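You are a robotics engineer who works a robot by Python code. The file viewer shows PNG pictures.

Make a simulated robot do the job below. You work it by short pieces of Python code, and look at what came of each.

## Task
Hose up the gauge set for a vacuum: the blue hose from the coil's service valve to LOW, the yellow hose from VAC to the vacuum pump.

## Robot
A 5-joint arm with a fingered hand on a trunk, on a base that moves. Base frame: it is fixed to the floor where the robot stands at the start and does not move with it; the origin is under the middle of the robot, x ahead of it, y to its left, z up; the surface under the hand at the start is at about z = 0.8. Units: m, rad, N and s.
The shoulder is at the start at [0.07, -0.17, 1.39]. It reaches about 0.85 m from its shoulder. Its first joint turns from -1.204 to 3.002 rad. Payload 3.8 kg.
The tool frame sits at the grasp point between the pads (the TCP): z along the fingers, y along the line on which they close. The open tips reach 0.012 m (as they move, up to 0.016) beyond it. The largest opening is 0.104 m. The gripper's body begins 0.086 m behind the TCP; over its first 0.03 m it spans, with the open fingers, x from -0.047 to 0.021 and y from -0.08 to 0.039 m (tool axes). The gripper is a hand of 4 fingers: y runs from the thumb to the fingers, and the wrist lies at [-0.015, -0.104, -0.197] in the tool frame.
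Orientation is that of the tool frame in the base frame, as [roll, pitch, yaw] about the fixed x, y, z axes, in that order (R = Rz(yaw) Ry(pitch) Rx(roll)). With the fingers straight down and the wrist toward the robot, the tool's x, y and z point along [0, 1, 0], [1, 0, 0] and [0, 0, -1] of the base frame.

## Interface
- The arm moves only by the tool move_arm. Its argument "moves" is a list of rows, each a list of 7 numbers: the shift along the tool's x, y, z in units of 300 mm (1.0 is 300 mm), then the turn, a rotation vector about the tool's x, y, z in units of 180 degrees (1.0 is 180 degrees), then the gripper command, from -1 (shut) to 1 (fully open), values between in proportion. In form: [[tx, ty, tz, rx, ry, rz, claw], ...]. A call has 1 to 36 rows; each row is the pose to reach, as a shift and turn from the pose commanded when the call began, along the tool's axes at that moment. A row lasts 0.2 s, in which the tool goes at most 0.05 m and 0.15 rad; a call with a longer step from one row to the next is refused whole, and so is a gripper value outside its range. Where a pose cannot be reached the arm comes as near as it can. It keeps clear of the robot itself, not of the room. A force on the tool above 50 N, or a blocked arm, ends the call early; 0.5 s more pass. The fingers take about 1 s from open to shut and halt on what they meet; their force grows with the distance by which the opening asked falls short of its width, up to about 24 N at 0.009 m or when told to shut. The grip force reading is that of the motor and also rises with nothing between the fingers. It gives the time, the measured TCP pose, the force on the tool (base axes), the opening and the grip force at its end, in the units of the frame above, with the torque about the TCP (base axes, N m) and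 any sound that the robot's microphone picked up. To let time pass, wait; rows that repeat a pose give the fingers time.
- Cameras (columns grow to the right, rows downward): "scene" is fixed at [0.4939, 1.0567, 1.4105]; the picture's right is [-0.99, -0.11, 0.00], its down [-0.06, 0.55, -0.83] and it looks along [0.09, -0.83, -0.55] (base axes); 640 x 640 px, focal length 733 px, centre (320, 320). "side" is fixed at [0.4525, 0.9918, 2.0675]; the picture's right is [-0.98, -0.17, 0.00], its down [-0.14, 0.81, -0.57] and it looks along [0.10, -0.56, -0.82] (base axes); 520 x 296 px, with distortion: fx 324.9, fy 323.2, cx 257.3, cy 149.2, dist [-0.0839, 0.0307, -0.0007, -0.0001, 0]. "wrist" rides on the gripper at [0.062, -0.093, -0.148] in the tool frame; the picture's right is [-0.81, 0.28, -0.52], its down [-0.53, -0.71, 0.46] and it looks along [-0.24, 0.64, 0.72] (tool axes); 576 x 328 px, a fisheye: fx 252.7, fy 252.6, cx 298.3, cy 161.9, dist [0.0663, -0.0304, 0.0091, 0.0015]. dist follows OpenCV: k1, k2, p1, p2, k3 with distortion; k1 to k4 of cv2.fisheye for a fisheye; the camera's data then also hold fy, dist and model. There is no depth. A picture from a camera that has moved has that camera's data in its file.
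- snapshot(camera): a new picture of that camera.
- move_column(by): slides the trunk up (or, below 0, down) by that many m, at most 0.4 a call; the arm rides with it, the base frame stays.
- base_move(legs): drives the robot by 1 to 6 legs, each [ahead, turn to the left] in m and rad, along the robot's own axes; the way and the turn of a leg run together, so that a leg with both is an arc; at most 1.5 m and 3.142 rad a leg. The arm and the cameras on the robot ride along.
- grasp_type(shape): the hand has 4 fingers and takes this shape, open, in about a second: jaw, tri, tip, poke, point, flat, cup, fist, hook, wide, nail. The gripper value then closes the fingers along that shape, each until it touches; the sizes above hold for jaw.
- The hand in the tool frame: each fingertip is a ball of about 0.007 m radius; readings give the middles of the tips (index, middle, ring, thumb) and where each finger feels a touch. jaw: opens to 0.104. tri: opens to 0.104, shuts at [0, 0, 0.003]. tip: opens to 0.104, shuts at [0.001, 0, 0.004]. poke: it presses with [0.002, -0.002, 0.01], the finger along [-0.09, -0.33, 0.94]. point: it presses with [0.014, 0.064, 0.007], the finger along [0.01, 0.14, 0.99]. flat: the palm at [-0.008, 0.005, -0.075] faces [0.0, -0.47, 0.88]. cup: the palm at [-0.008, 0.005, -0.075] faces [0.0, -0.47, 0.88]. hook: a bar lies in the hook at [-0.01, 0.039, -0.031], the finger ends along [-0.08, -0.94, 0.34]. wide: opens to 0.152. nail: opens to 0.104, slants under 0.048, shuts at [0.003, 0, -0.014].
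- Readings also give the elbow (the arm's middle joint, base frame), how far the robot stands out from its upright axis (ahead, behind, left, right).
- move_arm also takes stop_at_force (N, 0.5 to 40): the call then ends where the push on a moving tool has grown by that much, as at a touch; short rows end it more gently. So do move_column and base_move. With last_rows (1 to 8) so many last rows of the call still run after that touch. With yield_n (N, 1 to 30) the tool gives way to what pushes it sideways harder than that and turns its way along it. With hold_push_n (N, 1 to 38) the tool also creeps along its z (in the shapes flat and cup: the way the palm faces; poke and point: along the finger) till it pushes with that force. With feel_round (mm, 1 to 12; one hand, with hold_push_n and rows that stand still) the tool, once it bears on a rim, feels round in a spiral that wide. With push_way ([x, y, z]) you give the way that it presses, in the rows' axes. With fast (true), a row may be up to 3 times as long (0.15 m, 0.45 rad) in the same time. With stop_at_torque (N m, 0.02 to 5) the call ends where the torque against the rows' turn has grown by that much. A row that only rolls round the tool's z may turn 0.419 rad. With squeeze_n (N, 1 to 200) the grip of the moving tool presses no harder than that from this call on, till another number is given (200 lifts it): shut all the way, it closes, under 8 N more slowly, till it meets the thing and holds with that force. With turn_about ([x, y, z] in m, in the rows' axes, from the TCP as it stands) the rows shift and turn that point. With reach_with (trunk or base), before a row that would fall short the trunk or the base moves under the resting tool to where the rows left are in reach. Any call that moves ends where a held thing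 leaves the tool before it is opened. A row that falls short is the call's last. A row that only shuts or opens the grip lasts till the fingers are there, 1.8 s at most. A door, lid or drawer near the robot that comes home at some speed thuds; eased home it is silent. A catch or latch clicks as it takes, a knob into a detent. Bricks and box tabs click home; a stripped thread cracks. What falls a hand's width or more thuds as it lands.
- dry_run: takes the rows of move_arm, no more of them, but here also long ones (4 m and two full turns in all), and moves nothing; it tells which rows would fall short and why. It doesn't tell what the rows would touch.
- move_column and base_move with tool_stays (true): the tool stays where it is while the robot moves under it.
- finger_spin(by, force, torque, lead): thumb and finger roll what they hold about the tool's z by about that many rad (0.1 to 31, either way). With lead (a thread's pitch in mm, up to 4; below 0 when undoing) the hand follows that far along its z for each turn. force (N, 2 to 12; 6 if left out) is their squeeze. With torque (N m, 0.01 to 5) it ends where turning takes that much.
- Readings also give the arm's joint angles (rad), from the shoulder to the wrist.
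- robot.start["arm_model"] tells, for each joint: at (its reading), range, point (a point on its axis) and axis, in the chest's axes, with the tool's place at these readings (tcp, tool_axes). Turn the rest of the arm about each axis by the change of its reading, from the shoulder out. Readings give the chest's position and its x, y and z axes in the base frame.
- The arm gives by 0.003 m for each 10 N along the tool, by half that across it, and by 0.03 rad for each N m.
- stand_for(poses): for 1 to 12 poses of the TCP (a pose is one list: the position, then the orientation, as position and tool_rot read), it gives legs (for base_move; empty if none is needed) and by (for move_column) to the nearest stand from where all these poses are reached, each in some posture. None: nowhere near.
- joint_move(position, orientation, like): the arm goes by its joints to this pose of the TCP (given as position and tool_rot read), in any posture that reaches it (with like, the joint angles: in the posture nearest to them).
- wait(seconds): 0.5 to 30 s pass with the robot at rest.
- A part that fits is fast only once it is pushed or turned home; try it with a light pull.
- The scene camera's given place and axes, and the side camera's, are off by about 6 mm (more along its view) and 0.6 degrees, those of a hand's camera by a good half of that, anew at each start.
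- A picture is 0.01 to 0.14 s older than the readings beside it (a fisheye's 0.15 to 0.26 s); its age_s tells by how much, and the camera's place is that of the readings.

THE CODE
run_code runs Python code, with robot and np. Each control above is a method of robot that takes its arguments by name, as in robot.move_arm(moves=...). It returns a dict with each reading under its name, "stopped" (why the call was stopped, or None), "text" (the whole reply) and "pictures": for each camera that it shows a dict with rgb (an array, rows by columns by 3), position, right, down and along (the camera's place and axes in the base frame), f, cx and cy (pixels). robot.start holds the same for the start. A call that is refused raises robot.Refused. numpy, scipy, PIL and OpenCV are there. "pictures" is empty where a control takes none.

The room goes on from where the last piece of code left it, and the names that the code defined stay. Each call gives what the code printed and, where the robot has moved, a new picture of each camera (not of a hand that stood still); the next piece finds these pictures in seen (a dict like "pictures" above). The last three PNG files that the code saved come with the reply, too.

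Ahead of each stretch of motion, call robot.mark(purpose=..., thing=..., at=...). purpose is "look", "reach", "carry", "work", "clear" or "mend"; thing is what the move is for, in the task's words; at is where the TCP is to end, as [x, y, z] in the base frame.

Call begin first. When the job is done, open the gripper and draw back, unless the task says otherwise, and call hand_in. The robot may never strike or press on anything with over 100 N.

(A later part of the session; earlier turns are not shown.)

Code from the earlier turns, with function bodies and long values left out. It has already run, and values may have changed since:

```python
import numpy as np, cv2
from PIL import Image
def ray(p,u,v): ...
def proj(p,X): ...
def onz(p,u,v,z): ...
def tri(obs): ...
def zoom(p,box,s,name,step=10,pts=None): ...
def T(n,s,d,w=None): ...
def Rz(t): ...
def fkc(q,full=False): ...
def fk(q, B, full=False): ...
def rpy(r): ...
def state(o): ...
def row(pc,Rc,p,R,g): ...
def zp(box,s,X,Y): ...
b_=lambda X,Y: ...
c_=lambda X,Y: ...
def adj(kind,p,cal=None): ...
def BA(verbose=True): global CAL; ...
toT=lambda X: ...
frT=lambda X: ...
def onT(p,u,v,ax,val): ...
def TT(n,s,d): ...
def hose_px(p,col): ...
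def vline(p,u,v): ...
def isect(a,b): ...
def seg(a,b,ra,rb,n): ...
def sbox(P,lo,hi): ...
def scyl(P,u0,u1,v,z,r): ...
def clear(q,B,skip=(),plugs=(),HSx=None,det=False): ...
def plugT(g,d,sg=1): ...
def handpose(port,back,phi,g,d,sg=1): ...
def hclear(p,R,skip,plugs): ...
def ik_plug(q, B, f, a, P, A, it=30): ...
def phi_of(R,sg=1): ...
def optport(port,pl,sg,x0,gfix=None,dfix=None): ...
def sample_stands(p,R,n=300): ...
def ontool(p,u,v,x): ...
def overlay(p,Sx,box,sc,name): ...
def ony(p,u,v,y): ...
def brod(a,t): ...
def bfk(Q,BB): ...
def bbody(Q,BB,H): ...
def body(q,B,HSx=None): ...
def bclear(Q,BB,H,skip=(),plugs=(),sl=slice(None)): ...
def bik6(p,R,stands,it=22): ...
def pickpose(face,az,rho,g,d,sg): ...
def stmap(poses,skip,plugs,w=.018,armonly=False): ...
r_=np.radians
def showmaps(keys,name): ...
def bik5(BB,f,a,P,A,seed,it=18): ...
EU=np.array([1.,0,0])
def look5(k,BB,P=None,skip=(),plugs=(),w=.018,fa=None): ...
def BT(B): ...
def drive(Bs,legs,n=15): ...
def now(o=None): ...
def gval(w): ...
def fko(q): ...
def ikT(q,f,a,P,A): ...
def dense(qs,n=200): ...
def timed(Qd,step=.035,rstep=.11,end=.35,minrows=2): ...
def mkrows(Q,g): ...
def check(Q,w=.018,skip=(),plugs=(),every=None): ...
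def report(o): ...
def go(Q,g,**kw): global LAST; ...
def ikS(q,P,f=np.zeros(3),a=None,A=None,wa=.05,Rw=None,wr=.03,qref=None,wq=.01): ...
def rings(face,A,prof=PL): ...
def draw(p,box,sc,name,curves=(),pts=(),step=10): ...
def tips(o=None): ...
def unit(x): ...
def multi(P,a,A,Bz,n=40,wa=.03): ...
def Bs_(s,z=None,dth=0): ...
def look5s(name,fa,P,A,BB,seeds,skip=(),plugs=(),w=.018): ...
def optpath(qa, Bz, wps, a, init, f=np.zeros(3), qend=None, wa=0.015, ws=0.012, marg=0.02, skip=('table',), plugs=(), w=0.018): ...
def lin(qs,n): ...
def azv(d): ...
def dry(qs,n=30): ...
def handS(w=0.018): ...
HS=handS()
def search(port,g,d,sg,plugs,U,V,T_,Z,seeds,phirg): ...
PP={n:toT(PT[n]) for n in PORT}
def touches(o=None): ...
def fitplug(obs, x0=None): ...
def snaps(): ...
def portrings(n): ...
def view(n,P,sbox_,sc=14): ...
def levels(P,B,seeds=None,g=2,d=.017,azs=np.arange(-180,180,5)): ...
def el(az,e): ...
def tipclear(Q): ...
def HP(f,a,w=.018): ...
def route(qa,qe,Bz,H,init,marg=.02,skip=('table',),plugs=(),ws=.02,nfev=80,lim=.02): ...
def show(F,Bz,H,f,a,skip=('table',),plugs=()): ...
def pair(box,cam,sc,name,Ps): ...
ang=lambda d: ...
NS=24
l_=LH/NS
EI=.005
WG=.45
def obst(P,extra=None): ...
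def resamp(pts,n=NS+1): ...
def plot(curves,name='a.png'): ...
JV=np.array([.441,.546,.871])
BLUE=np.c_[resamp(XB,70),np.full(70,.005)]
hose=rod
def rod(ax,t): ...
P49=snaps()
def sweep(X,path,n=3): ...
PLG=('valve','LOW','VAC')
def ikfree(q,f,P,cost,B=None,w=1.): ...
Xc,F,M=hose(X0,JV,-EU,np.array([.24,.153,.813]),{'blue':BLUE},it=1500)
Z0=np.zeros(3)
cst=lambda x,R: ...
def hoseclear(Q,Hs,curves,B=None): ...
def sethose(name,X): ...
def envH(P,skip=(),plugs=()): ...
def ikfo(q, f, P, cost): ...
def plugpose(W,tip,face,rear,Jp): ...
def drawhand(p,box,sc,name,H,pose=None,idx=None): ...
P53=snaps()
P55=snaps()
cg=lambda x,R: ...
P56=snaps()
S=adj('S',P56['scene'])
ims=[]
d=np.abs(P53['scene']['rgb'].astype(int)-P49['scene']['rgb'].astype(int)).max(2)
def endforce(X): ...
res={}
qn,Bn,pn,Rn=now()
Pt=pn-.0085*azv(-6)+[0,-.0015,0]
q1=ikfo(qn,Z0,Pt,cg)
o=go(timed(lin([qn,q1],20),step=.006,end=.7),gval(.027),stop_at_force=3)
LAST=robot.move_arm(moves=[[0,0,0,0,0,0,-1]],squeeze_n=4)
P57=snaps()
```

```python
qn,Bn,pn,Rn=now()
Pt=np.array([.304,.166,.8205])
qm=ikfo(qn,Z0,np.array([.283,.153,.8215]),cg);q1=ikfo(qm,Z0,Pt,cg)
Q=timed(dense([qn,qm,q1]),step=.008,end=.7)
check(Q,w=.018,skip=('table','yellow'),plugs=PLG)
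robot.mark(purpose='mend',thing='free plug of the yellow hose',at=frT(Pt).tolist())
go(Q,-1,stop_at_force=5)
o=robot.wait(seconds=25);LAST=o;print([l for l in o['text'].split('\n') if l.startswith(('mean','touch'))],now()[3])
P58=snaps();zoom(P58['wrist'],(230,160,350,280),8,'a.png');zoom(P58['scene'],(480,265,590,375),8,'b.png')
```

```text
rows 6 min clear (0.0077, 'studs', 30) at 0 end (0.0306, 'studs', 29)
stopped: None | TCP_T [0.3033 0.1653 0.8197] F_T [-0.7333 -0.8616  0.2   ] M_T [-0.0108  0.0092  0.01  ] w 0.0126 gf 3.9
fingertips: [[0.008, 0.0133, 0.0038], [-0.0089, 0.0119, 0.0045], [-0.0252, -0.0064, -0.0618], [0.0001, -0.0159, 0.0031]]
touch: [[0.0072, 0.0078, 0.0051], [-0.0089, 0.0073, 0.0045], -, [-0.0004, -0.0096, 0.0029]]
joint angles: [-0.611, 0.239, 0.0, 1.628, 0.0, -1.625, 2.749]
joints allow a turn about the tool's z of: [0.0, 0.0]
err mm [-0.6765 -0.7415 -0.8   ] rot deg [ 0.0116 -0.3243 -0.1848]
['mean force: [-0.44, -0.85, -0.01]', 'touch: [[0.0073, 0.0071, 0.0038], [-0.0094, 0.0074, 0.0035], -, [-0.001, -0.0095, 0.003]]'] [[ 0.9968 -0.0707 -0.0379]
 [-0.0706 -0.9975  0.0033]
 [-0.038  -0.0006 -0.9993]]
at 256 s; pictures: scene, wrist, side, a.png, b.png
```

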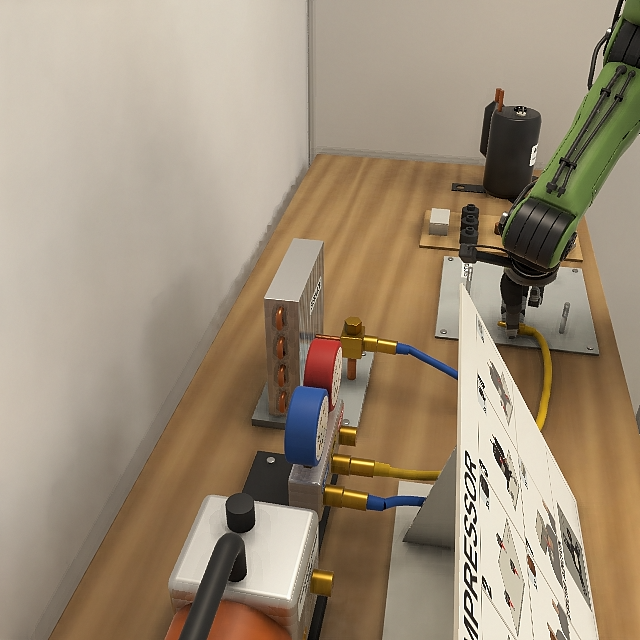

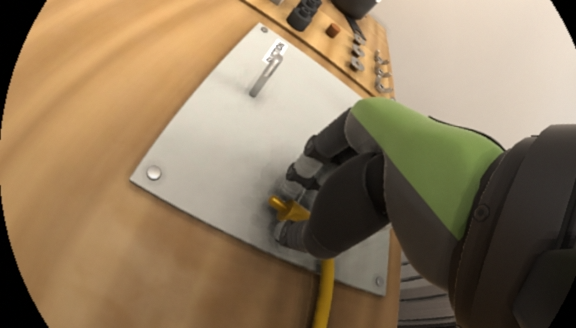

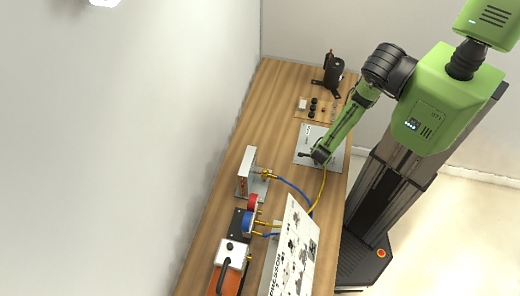

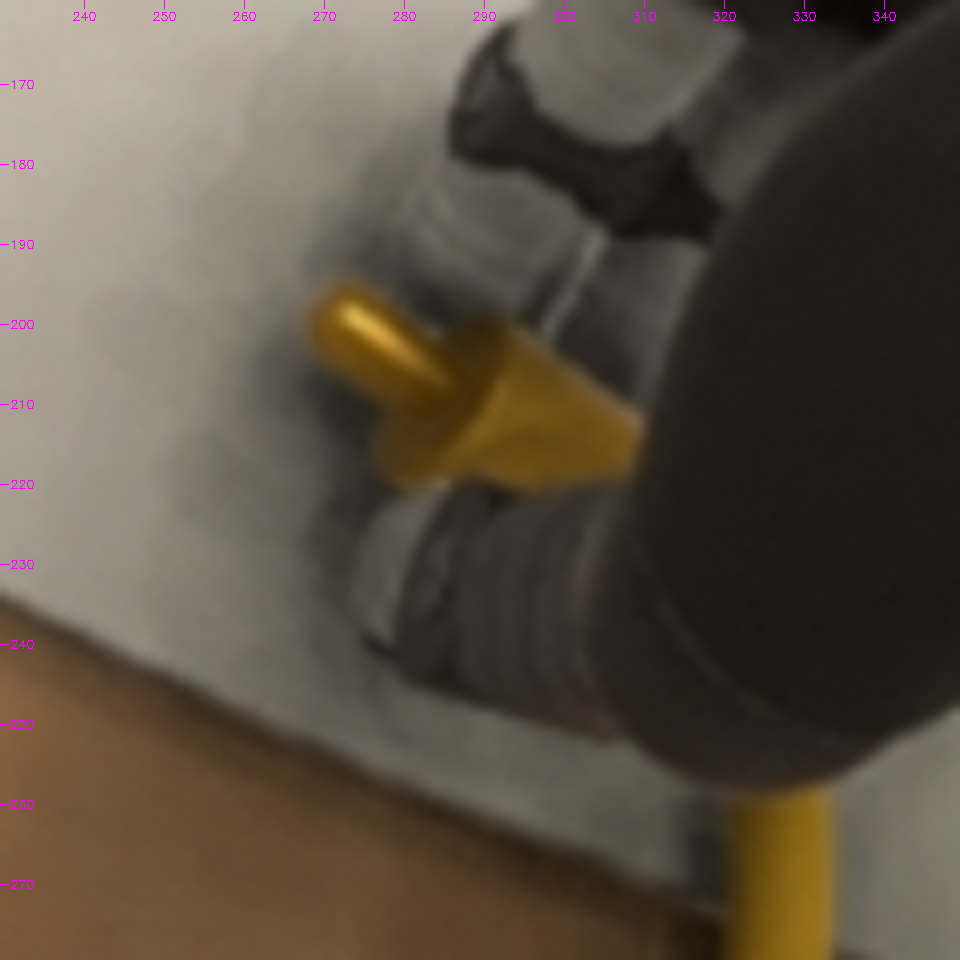

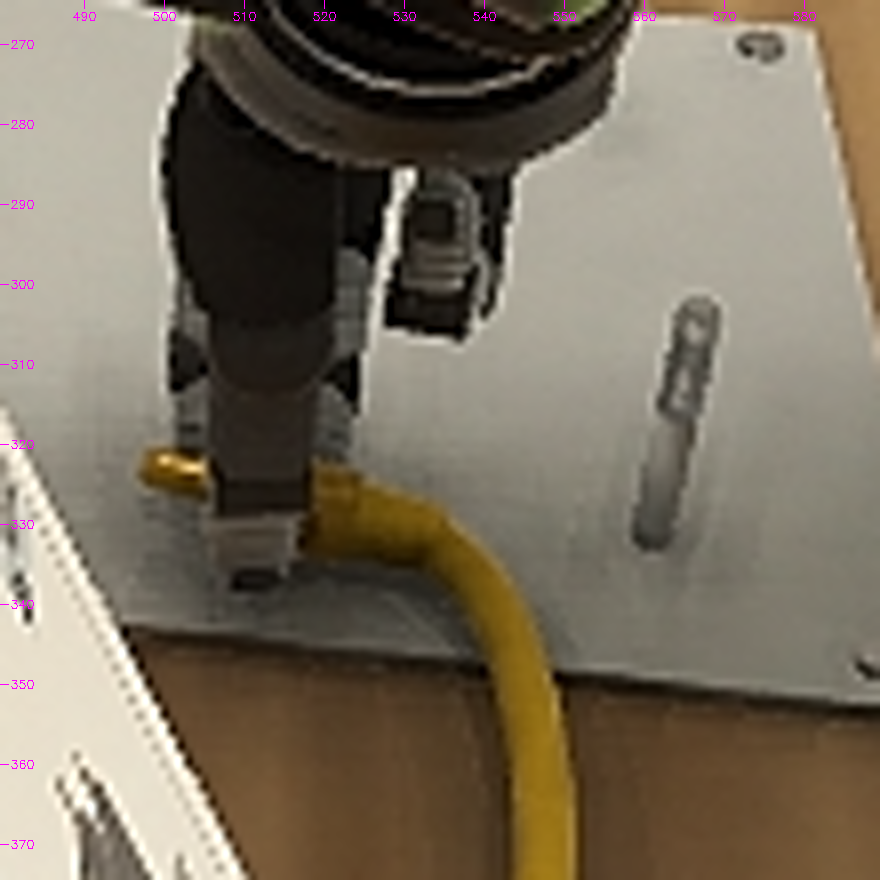

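```python
W=adj('W',P58['wrist']);S=adj('S',P58['scene']);Dd=adj('D',P58['side'])
f,a=fitplug([(W,.014,(269.5,197.5)),(W,0,(284,209.5)),(S,.014,(497.2,322.6)),(S,-.04,(533,332))])
qn,Bn,pn,Rn=now();Jn=pn+Rn@(f-.04*a);print('J',Jn,'axis',Rn@a)
X=res[.28,.17];X=X+np.linspace(0,1,NS+1)[:,None]**2*(Jn-X[-1]);X,F,M=hose(X,JV,-EU,Jn,{'blue':BLUE},it=1500);print(endforce(X),F)
draw(S,(370,300,600,520),4,'a.png',curves=[frT(X)],step=20)
draw(Dd,(250,150,345,250),9,'b.png',curves=[frT(X),frT(BLUE[:,:3])])
```

```text
f [ 0.0066 -0.0012  0.0028] a [ 0.9889  0.0837 -0.1231] res [ 0.   0.1  0.  -0.2 -0.7 -0.1  0.6  0.2]
J [0.2704 0.1722 0.8133] axis [ 0.9844 -0.1537  0.0854]
[-0.0653  0.0578 -0.0747] {'blue': array([ 0.0101,  0.0024, -0.0105])}
at 256 s; pictures: a.png, b.png
```

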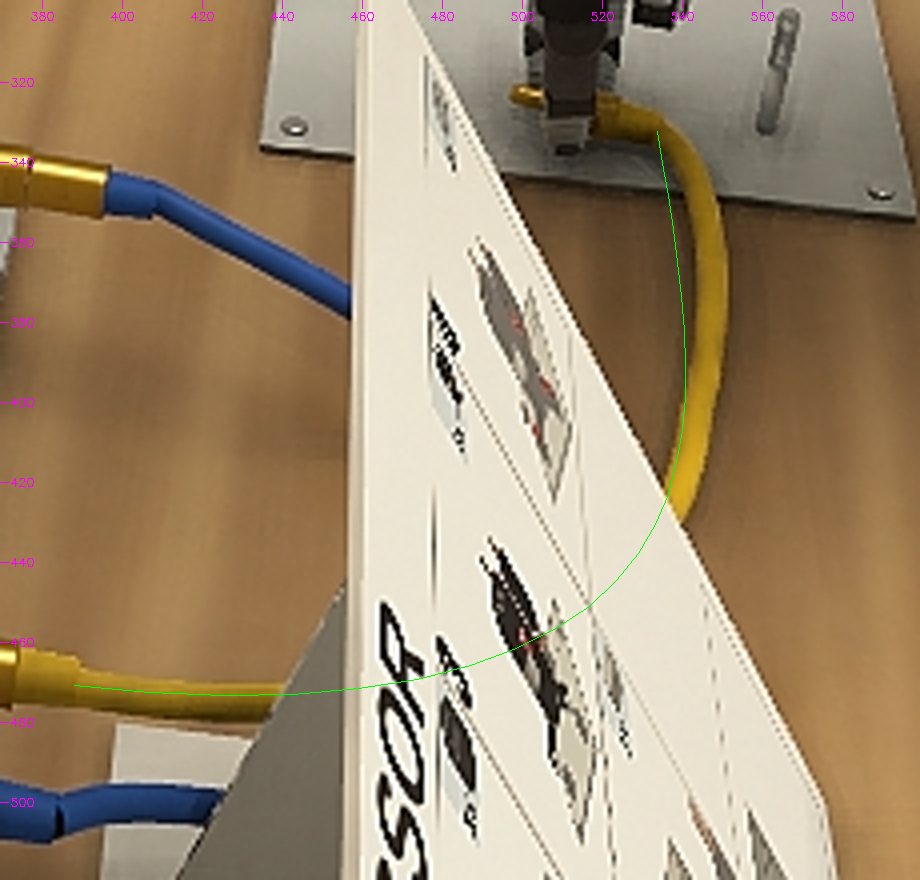

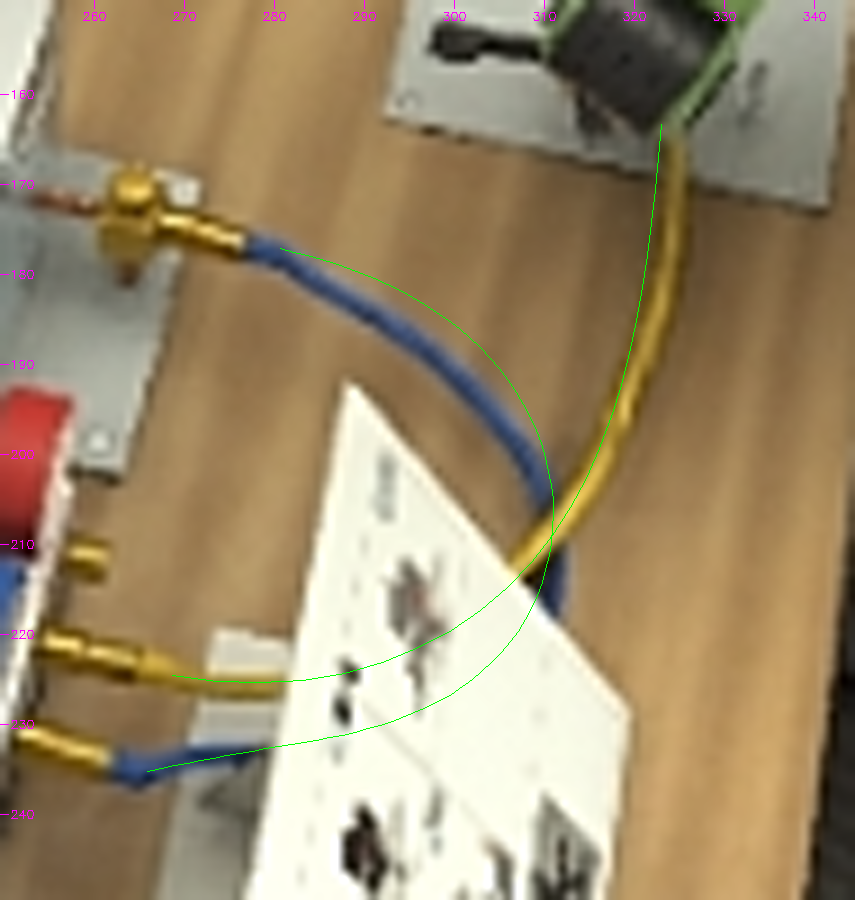

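```python
for g in (5,8,10,12):
    f_,a_=plugT(r_(g),.016,1)
    for z in (1.445,1.42,1.40,1.38):
        Bz=np.array([Bn[0],Bn[1],z,Bn[3]]);o=[]
        for du,dz in ((-.018,.018),(-.018,0),(0,0),(.012,0)):
            Q,ok,roll,sv=bik5(np.array([Bz]),f_,a_,PP['pump']+[du,0,dz],EU,[.45,.08,.9,-1.56,2.49],40)
            c=clear(Q[0],Bz,('pump','yellow','blue'),PLG,HS,True)[0]
            o.append((bool(ok[0]),round(float(Q[0][2]),2),round(float(roll[0])),c))
        print(g,z,o)
for g in (6,8,10,12):
    cgx=lambda x,R:[R[2,1]*30,(R[2,0]+np.sin(r_(g)))*30]
    q=ikfo(qn,Z0,np.array([.2645,.146,.8165]),cgx);p,R=fko(q)
    print(g,np.round(q,2),'az',round(np.degrees(np.arctan2(R[1,0],R[0,0])),1),clear(q,Bn,('table','yellow'),PLG,handS(.024),True)[0])
```

```text
5 1.445 [(True, 0.91, 31, (0.0152, 'board', 43)), (True, 0.8, 30, (0.0133, 'board', 49)), (True, 0.66, 29, (0.0155, 'pumpb', 5)), (True, 0.53, 28, (0.0041, 'pumpb', 3))]
5 1.42 [(True, 1.02, 31, (0.0152, 'board', 43)), (True, 0.94, 31, (0.0057, 'board', 54)), (True, 0.82, 29, (0.0155, 'pumpb', 5)), (True, 0.73, 28, (0.0041, 'pumpb', 3))]
5 1.4 [(True, 1.1, 31, (0.0098, 'board', 54)), (True, 1.03, 31, (-0.0017, 'board', 54)), (True, 0.92, 29, (0.0074, 'board', 55)), (True, 0.84, 28, (0.0041, 'pumpb', 3))]
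5 1.38 [(True, 1.17, 31, (0.0032, 'board', 54)), (True, 1.11, 31, (-0.0087, 'board', 54)), (True, 1.01, 29, (-0.0035, 'board', 55)), (True, 0.93, 28, (0.0019, 'board', 55))]
8 1.445 [(True, 0.73, 26, (0.0237, 'board', 43)), (True, 0.59, 26, (0.0222, 'board', 49)), (True, 0.32, 25, (0.013, 'pumpb', 5)), (False, 0.35, 25, (0.0051, 'g2', 8))]
8 1.42 [(True, 0.87, 26, (0.0237, 'board', 43)), (True, 0.78, 26, (0.015, 'board', 54)), (True, 0.62, 25, (0.013, 'pumpb', 5)), (True, 0.49, 24, (0.0023, 'pumpb', 3))]
8 1.4 [(True, 0.97, 26, (0.0175, 'board', 54)), (True, 0.88, 26, (0.007, 'board', 54)), (True, 0.75, 25, (0.0129, 'pumpb', 5)), (True, 0.65, 24, (0.0022, 'pumpb', 3))]
8 1.38 [(True, 1.04, 26, (0.0074, 'board', 55)), (True, 0.97, 26, (-0.0011, 'board', 55)), (True, 0.86, 25, (0.0062, 'board', 55)), (True, 0.77, 24, (0.0022, 'pumpb', 3))]
10 1.445 [(True, 0.57, 24, (0.0269, 'pumpb', 6)), (True, 0.3, 23, (0.025, 'pumpb', 32)), (False, 0.42, 23, (0.0142, 'g2', 8)), (False, 0.1, 23, (0.0041, 'g2', 8))]
10 1.42 [(True, 0.75, 24, (0.0269, 'pumpb', 6)), (True, 0.63, 24, (0.0232, 'board', 54)), (True, 0.4, 22, (0.0113, 'pumpb', 5)), (False, 0.09, 22, (0.0022, 'pumpb', 23))]
10 1.4 [(True, 0.86, 24, (0.0234, 'board', 55)), (True, 0.76, 24, (0.0143, 'board', 54)), (True, 0.6, 22, (0.0113, 'pumpb', 5)), (True, 0.47, 22, (0.001, 'pumpb', 23))]
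10 1.38 [(True, 0.94, 24, (0.0123, 'board', 55)), (True, 0.87, 24, (0.0042, 'board', 55)), (True, 0.73, 22, (0.0112, 'pumpb', 5)), (True, 0.63, 21, (0.001, 'pumpb', 23))]
12 1.445 [(True, 0.19, 21, (0.0246, 'pumpb', 7)), (False, 0.48, 22, (0.0294, 'board', 43)), (False, 0.1, 21, (0.0145, 'g2', 8)), (False, 0.1, 21, (0.0056, 'g2', 8))]
12 1.42 [(True, 0.58, 21, (0.0243, 'pumpb', 7)), (True, 0.37, 21, (0.0213, 'pumpb', 32)), (False, 0.41, 20, (0.0125, 'g2', 8)), (False, 0.08, 20, (0.0024, 'g2', 8))]
12 1.4 [(True, 0.72, 21, (0.0243, 'pumpb', 7)), (True, 0.6, 21, (0.0213, 'pumpb', 32)), (True, 0.35, 20, (0.0088, 'pumpb', 6)), (False, 0.26, 21, (0.0009, 'pumpb', 23))]
12 1.38 [(True, 0.82, 21, (0.0191, 'board', 55)), (True, 0.73, 21, (0.0122, 'board', 55)), (True, 0.57, 20, (0.0087, 'pumpb', 6)), (True, 0.42, 19, (-0.001, 'pumpb', 23))]
6 [-0.68  0.2   1.64 -1.59  2.71] az -3.1 (0.0005, 'studs', 30)
8 [-0.68  0.2   1.64 -1.59  2.65] az -0.3 (0.0025, 'studs', 30)
10 [-0.67  0.21  1.63 -1.6   2.59] az 2.4 (0.0044, 'studs', 30)
12 [-0.66  0.21  1.63 -1.61  2.54] az 4.9 (0.0063, 'studs', 30)
at 256 s; pictures: none, as the robot has not moved
```

```python
qn,Bn,pn,Rn=now();fJ=f-.04*a
def cgam(g): return lambda x,R:[R[2,1]*30,(R[2,0]+np.sin(r_(g)))*30]
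qm=ikfo(qn,fJ,np.array([.255,.153,.8155]),cgam(6.5));q1=ikfo(qm,fJ,np.array([.2402,.1485,.8152]),cgam(8.5))
Q=timed(dense([qn,qm,q1]),step=.008,end=.5)
check(Q,w=.018,skip=('table','yellow'),plugs=PLG,every=1)
robot.mark(purpose='mend',thing='free plug of the yellow hose',at=frT(fko(q1)[0]).tolist())
go(Q,-1,stop_at_force=3.5)
o=robot.wait(seconds=5);LAST=o;print([l for l in o['text'].split('\n') if l.startswith(('mean','touch'))],now()[3])
P59=snaps();zoom(P59['wrist'],(230,160,350,280),8,'a.png');zoom(P59['scene'],(500,265,590,355),10,'b.png')
```

```text
[0.3   0.162 0.82 ] [-0.62  0.24  1.63 -1.62  2.72] (0.0302, 'studs', 29)
    [0.295 0.157 0.819] [-0.64  0.24  1.64 -1.61  2.68] (0.029, 'studs', 30)
    [0.29  0.151 0.819] [-0.65  0.24  1.64 -1.6   2.65] (0.025, 'studs', 30)
    [0.284 0.147 0.819] [-0.66  0.24  1.64 -1.6   2.63] (0.0207, 'studs', 30)
    [0.279 0.146 0.818] [-0.67  0.23  1.64 -1.6   2.62] (0.0159, 'studs', 30)
    [0.274 0.145 0.818] [-0.67  0.22  1.64 -1.6   2.61] (0.0123, 'studs', 30)
rows 6 min clear (0.0123, 'studs', 30) at 5 end (0.0123, 'studs', 30)
stopped: stopped in row 6: the force on the tool changed by as much as was asked; the commanded pose now lies on the row's line, as far along as the tool got | TCP_T [0.28   0.1456 0.8182] F_T [0.3747 0.3311 1.    ] M_T [-0.0076 -0.0307  0.02  ] w 0.0128 gf 3.8
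fingertips: [[0.008, 0.0133, 0.0038], [-0.0092, 0.0103, 0.0038], [-0.0252, -0.0064, -0.0618], [0.0011, -0.0173, 0.0033]]
touch: [[0.0098, 0.0106, 0.0071], [-0.0077, 0.0065, 0.0035], -, [0.0014, -0.0119, 0.003]]
joint angles: [-0.665, 0.232, 0.0, 1.637, 0.0, -1.6, 2.62]
joints allow a turn about the tool's z of: [0.0, 0.0]
stopped in row 6: the force on the tool changed by as much as was asked; the commanded pose now lies on the row's line, as far along as the tool got
err mm [5.9118 0.4736 0.2852] rot deg [-0.1806 -0.6573 -0.0927]
['mean force: [-0.2, -0.84, 2.83]', 'touch: [[0.0108, 0.0126, 0.0089], [-0.0092, 0.0057, 0.004], -, [-0.0014, -0.0114, 0.0034]]'] [[ 0.99    0.035  -0.1363]
 [ 0.034  -0.9994 -0.0103]
 [-0.1366  0.0055 -0.9906]]
at 263 s; pictures: scene, wrist, side, a.png, b.png
```

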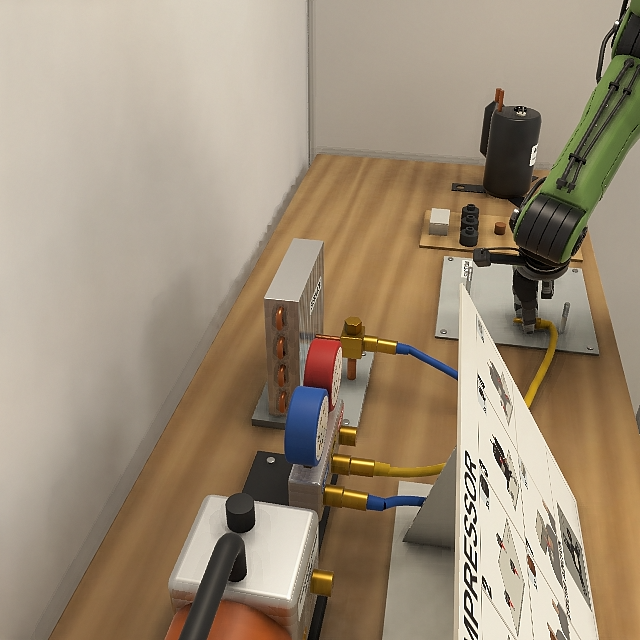

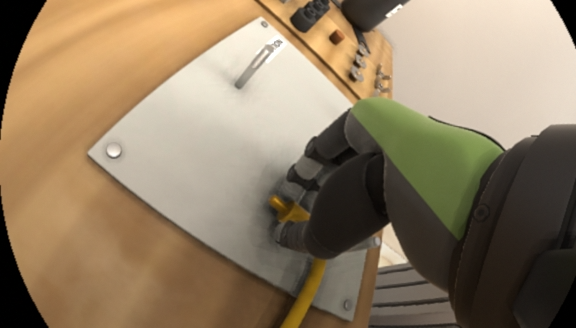

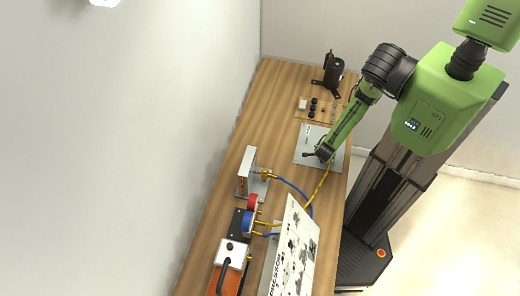

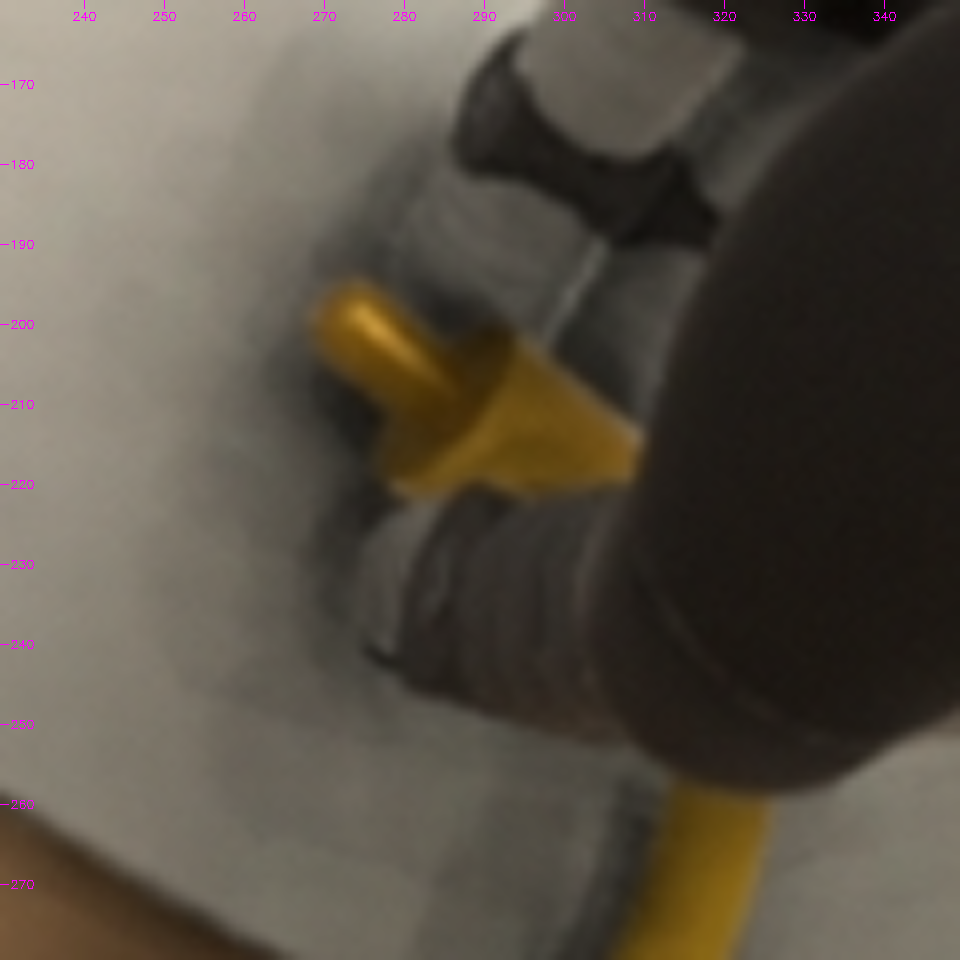

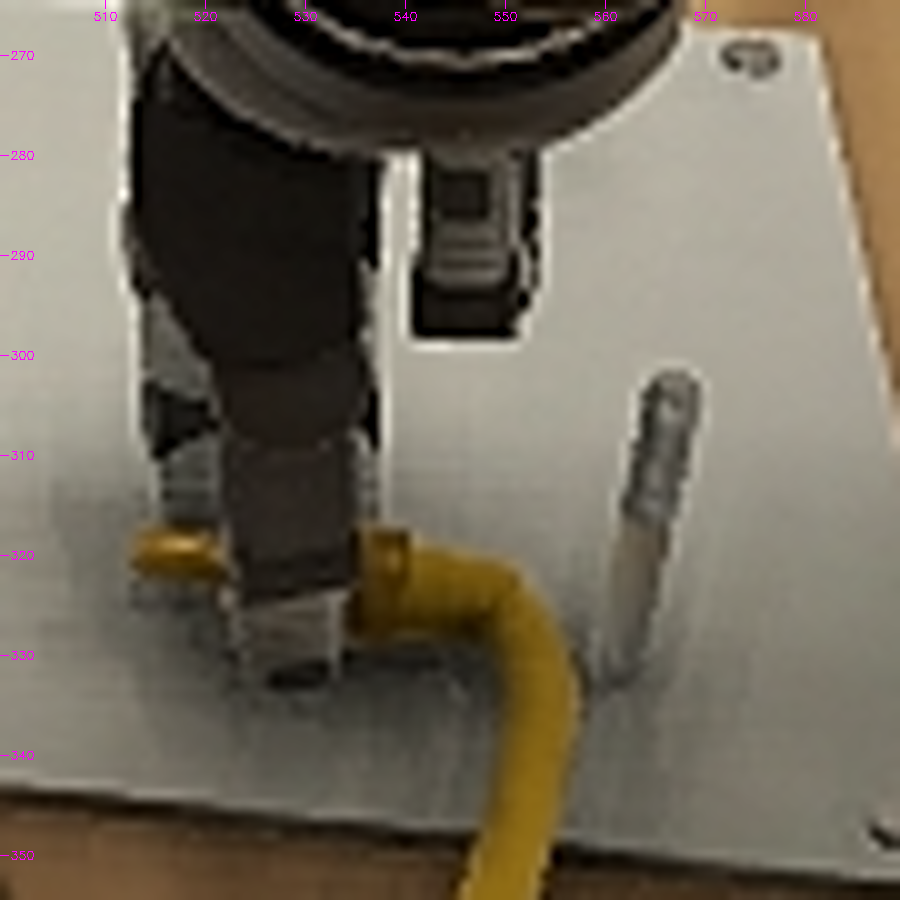

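```python
qn,Bn,pn,Rn=now()
qm=ikfo(qn,Z0,pn+[-.002,0,.0015],cgam(8.3));q1=ikfo(qm,Z0,pn+[-.0068,-.0003,.0013],cgam(8.5))
go(np.array([qm,q1]),-1,stop_at_force=4.5)
o=robot.wait(seconds=5);LAST=o;print([l for l in o['text'].split('\n') if l.startswith(('mean','touch'))],now()[3])
P60=snaps();zoom(P60['wrist'],(230,160,350,280),8,'a.png');zoom(P60['scene'],(500,265,590,355),10,'b.png')
```

```text
stopped: None | TCP_T [0.2744 0.1462 0.819 ] F_T [-0.4342 -0.8375 -0.1   ] M_T [-0.0016  0.0199  0.01  ] w 0.0118 gf 3.9
fingertips: [[0.0084, 0.0125, 0.0036], [-0.0092, 0.0103, 0.0038], [-0.0245, -0.0055, -0.0634], [0.0, -0.0172, 0.0035]]
touch: [[0.0058, 0.0067, 0.005], [-0.0083, 0.0059, 0.0035], -, [-0.0012, -0.0112, 0.0035]]
joint angles: [-0.675, 0.223, 0.0, 1.651, 0.0, -1.597, 2.609]
joints allow a turn about the tool's z of: [0.0, 0.0]
err mm [ 0.3565  0.5841 -1.1   ] rot deg [ 0.2609 -0.0097  0.1874]
['mean force: [-0.31, 0.13, -0.51]', 'touch: [[0.0065, 0.0085, 0.005], [-0.0074, 0.0067, 0.0046], -, [-0.0011, -0.0106, 0.0027]]'] [[ 0.9883  0.0396 -0.1475]
 [ 0.0398 -0.9992 -0.0013]
 [-0.1475 -0.0045 -0.9891]]
at 270 s; pictures: scene, wrist, side, a.png, b.png
```

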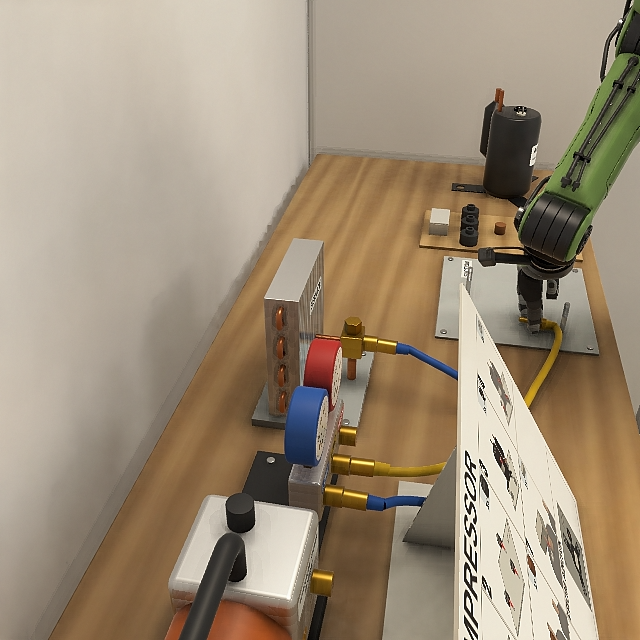

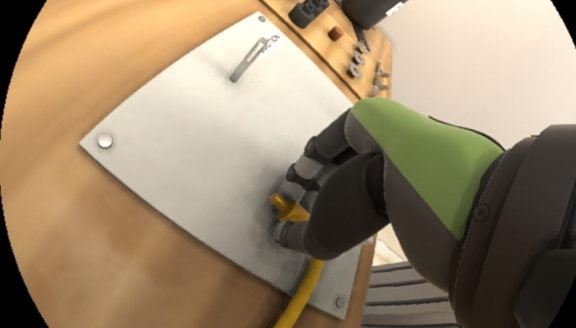

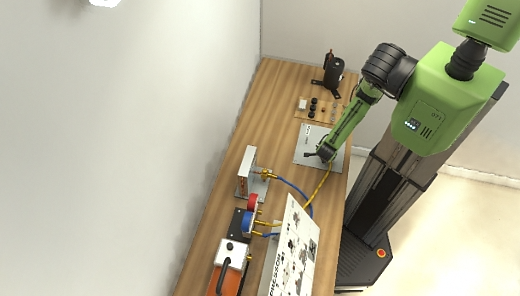

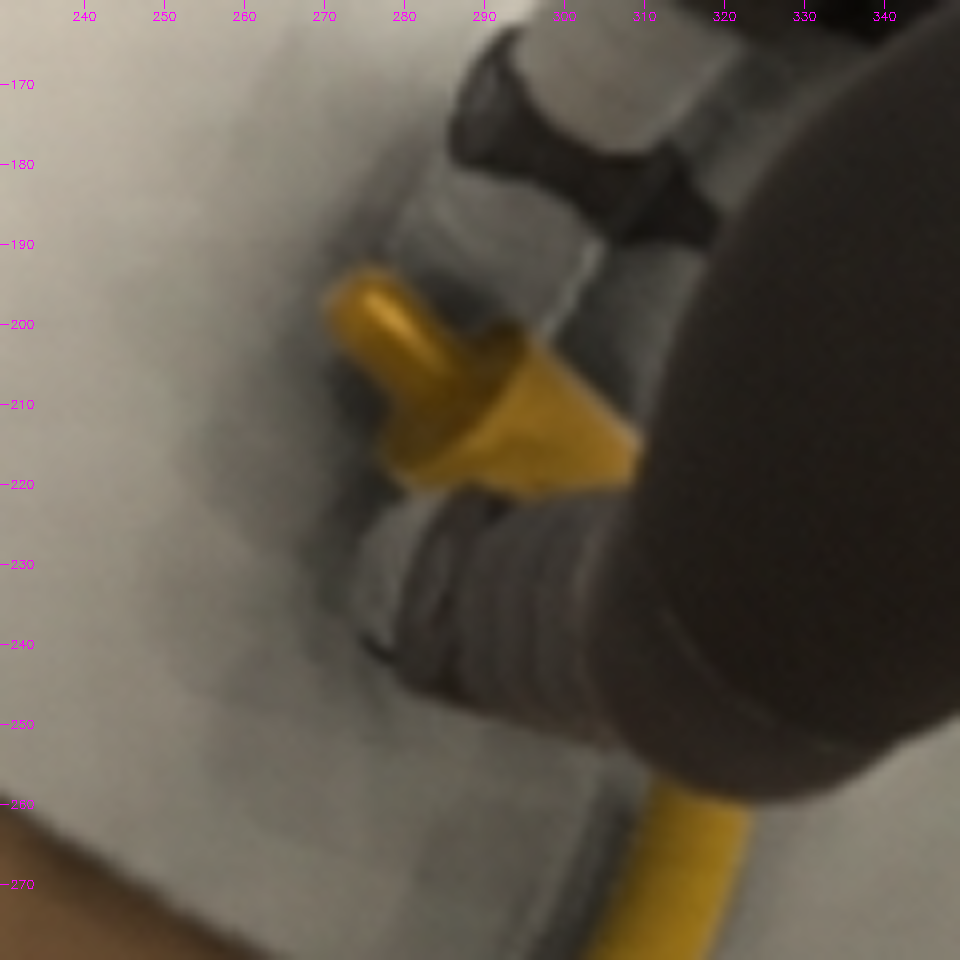

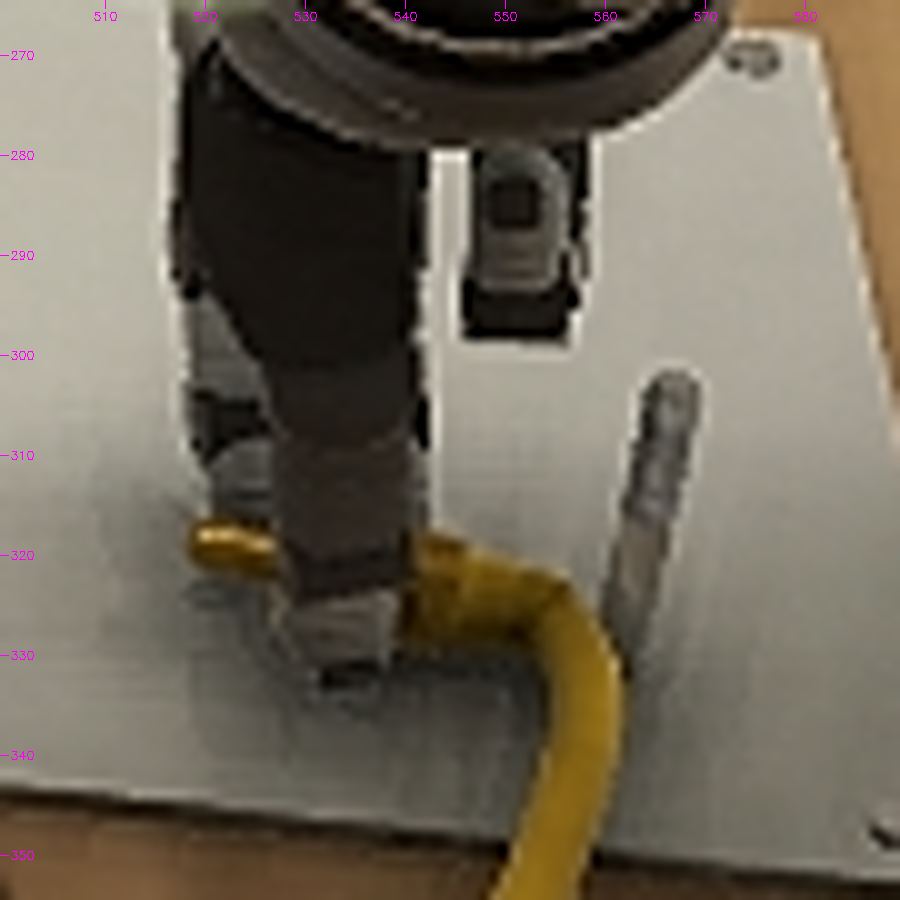

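```python
LAST=robot.move_arm(moves=[[0,0,0,0,0,0,gval(.0235)]]);report(LAST)
P61=snaps();zoom(P61['wrist'],(230,160,350,280),8,'a.png');zoom(P61['scene'],(500,265,590,355),10,'b.png')
```

```text
stopped: None | TCP_T [0.274  0.146  0.8188] F_T [-0.0917 -0.1077  0.2   ] M_T [-0.0215  0.0183 -0.01  ] w 0.0235 gf 0.0
mean force: [-0.07, 0.14, -0.17]
fingertips: [[0.0085, 0.0194, 0.004], [-0.0095, 0.0195, 0.0039], [-0.025, -0.0077, -0.0556], [0.0002, -0.0198, 0.0032]]
joint angles: [-0.675, 0.223, 0.0, 1.649, 0.0, -1.597, 2.609]
joints allow a turn about the tool's z of: [0.0, 0.0]
at 271 s; pictures: scene, wrist, side, a.png, b.png
```

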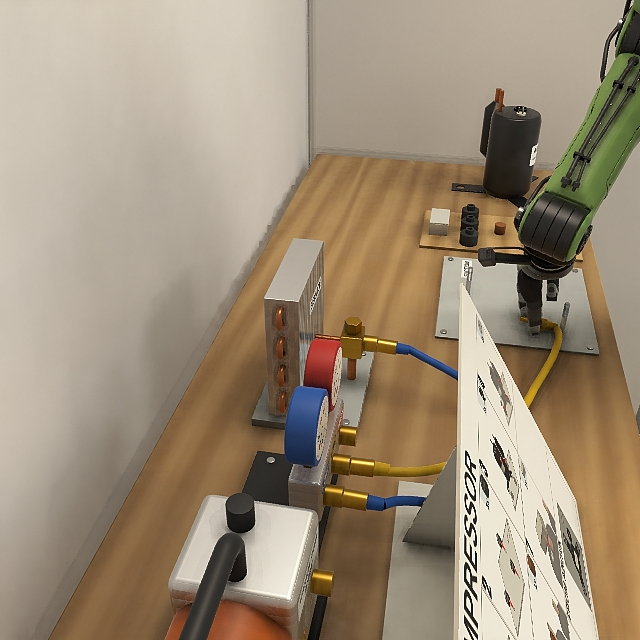

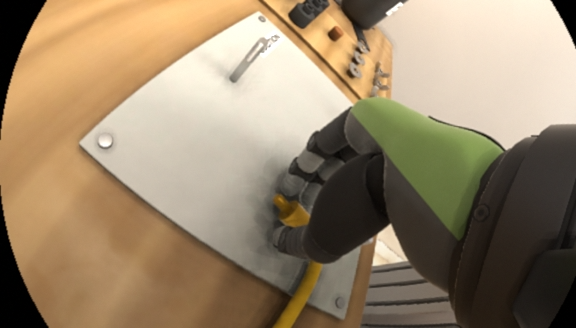

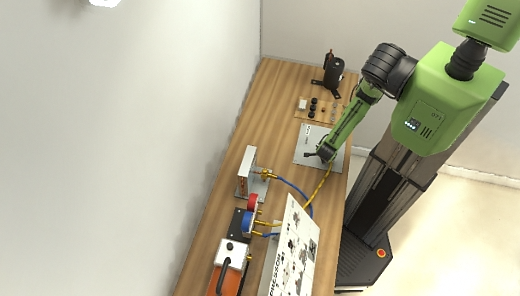

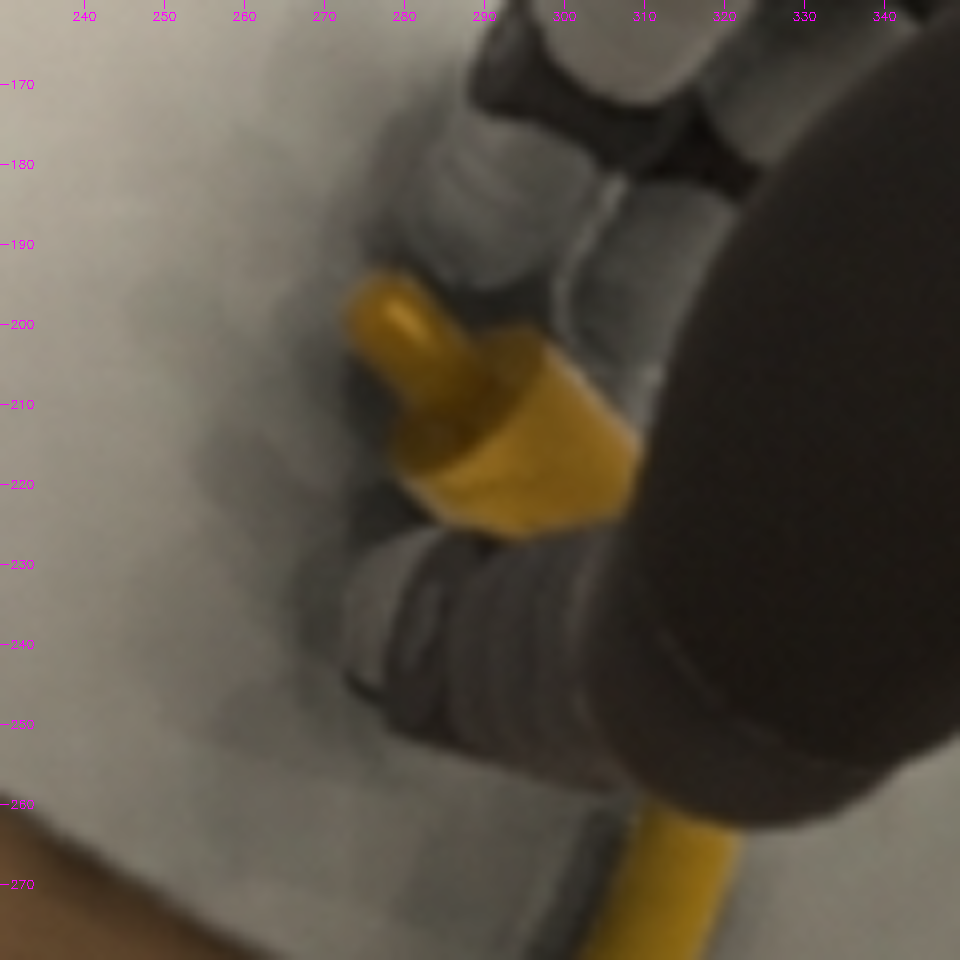

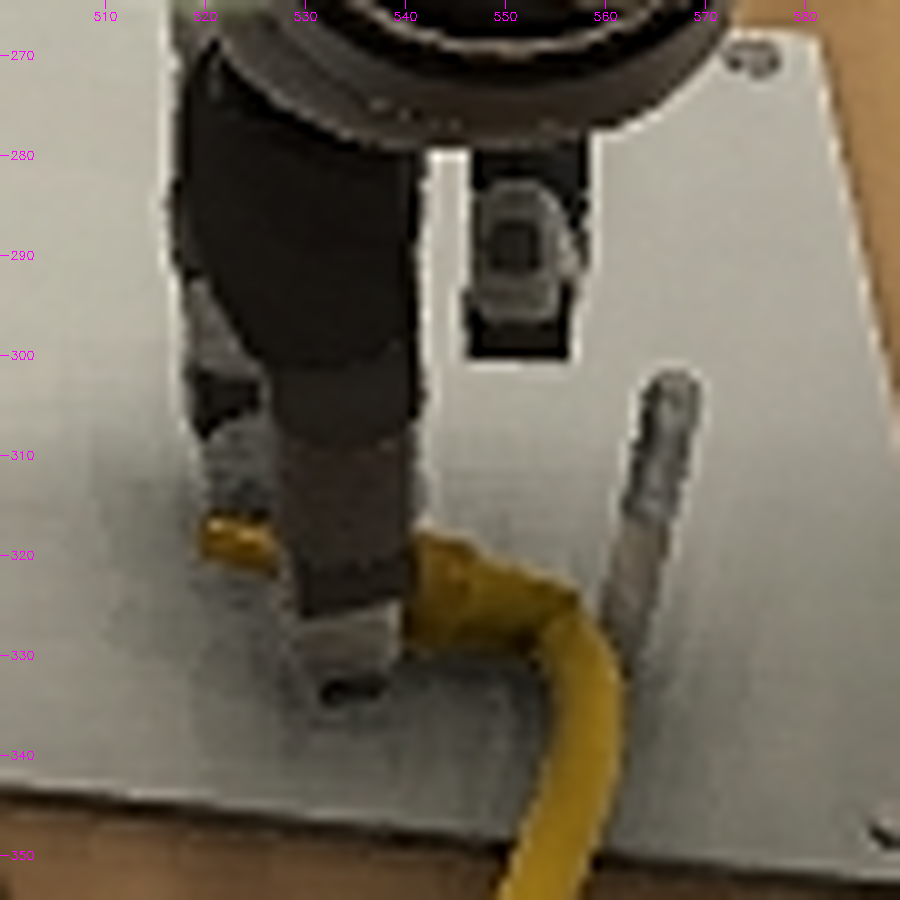

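```python
W=adj('W',P61['wrist']);S=adj('S',P61['scene'])
f,a=fitplug([(W,.014,(274.5,195.5)),(W,0,(288,209.7)),(S,.014,(519.7,318)),(S,-.04,(555.5,327.3))])
qn,Bn,pn,Rn=now();Fw=pn+Rn@f;Aw=Rn@a;print('face',Fw,'axis',Aw)
Pt=Fw-.0155*Aw;Pt[2]=.8188;print(Pt-pn)
q1=ikfo(qn,Z0,Pt,cgam(8.3))
robot.mark(purpose='reach',thing='free plug of the yellow hose',at=frT(Pt).tolist())
go(timed(lin([qn,q1],20),step=.006,end=.7),gval(.0235),stop_at_force=3.5)
P62=snaps();zoom(P62['wrist'],(230,160,350,280),8,'a.png');zoom(P62['scene'],(500,265,590,355),10,'b.png')
```

```text
f [0.0044 0.0009 0.0037] a [ 0.9585  0.2293 -0.1694] res [ 0.9  0.3 -0.2 -0.1 -1.5  0.7 -0.1 -0.1]
face [0.2778 0.1453 0.8145] axis [ 0.9813 -0.1907  0.0252]
[-0.0113  0.0023  0.    ]
stopped: None | TCP_T [0.2619 0.1495 0.8189] F_T [-0.3151  0.1753  0.4   ] M_T [-0.0132  0.0391 -0.01  ] w 0.0232 gf 0.0
fingertips: [[0.0085, 0.0194, 0.004], [-0.0095, 0.0195, 0.0039], [-0.0257, -0.0073, -0.0556], [0.0002, -0.0198, 0.0032]]
joint angles: [-0.677, 0.201, 0.0, 1.655, 0.0, -1.611, 2.641]
joints allow a turn about the tool's z of: [0.0, 0.0]
err mm [-0.7827  1.1815  0.1   ] rot deg [0.0339 0.2943 0.3851]
at 272 s; pictures: scene, wrist, side, a.png, b.png
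```

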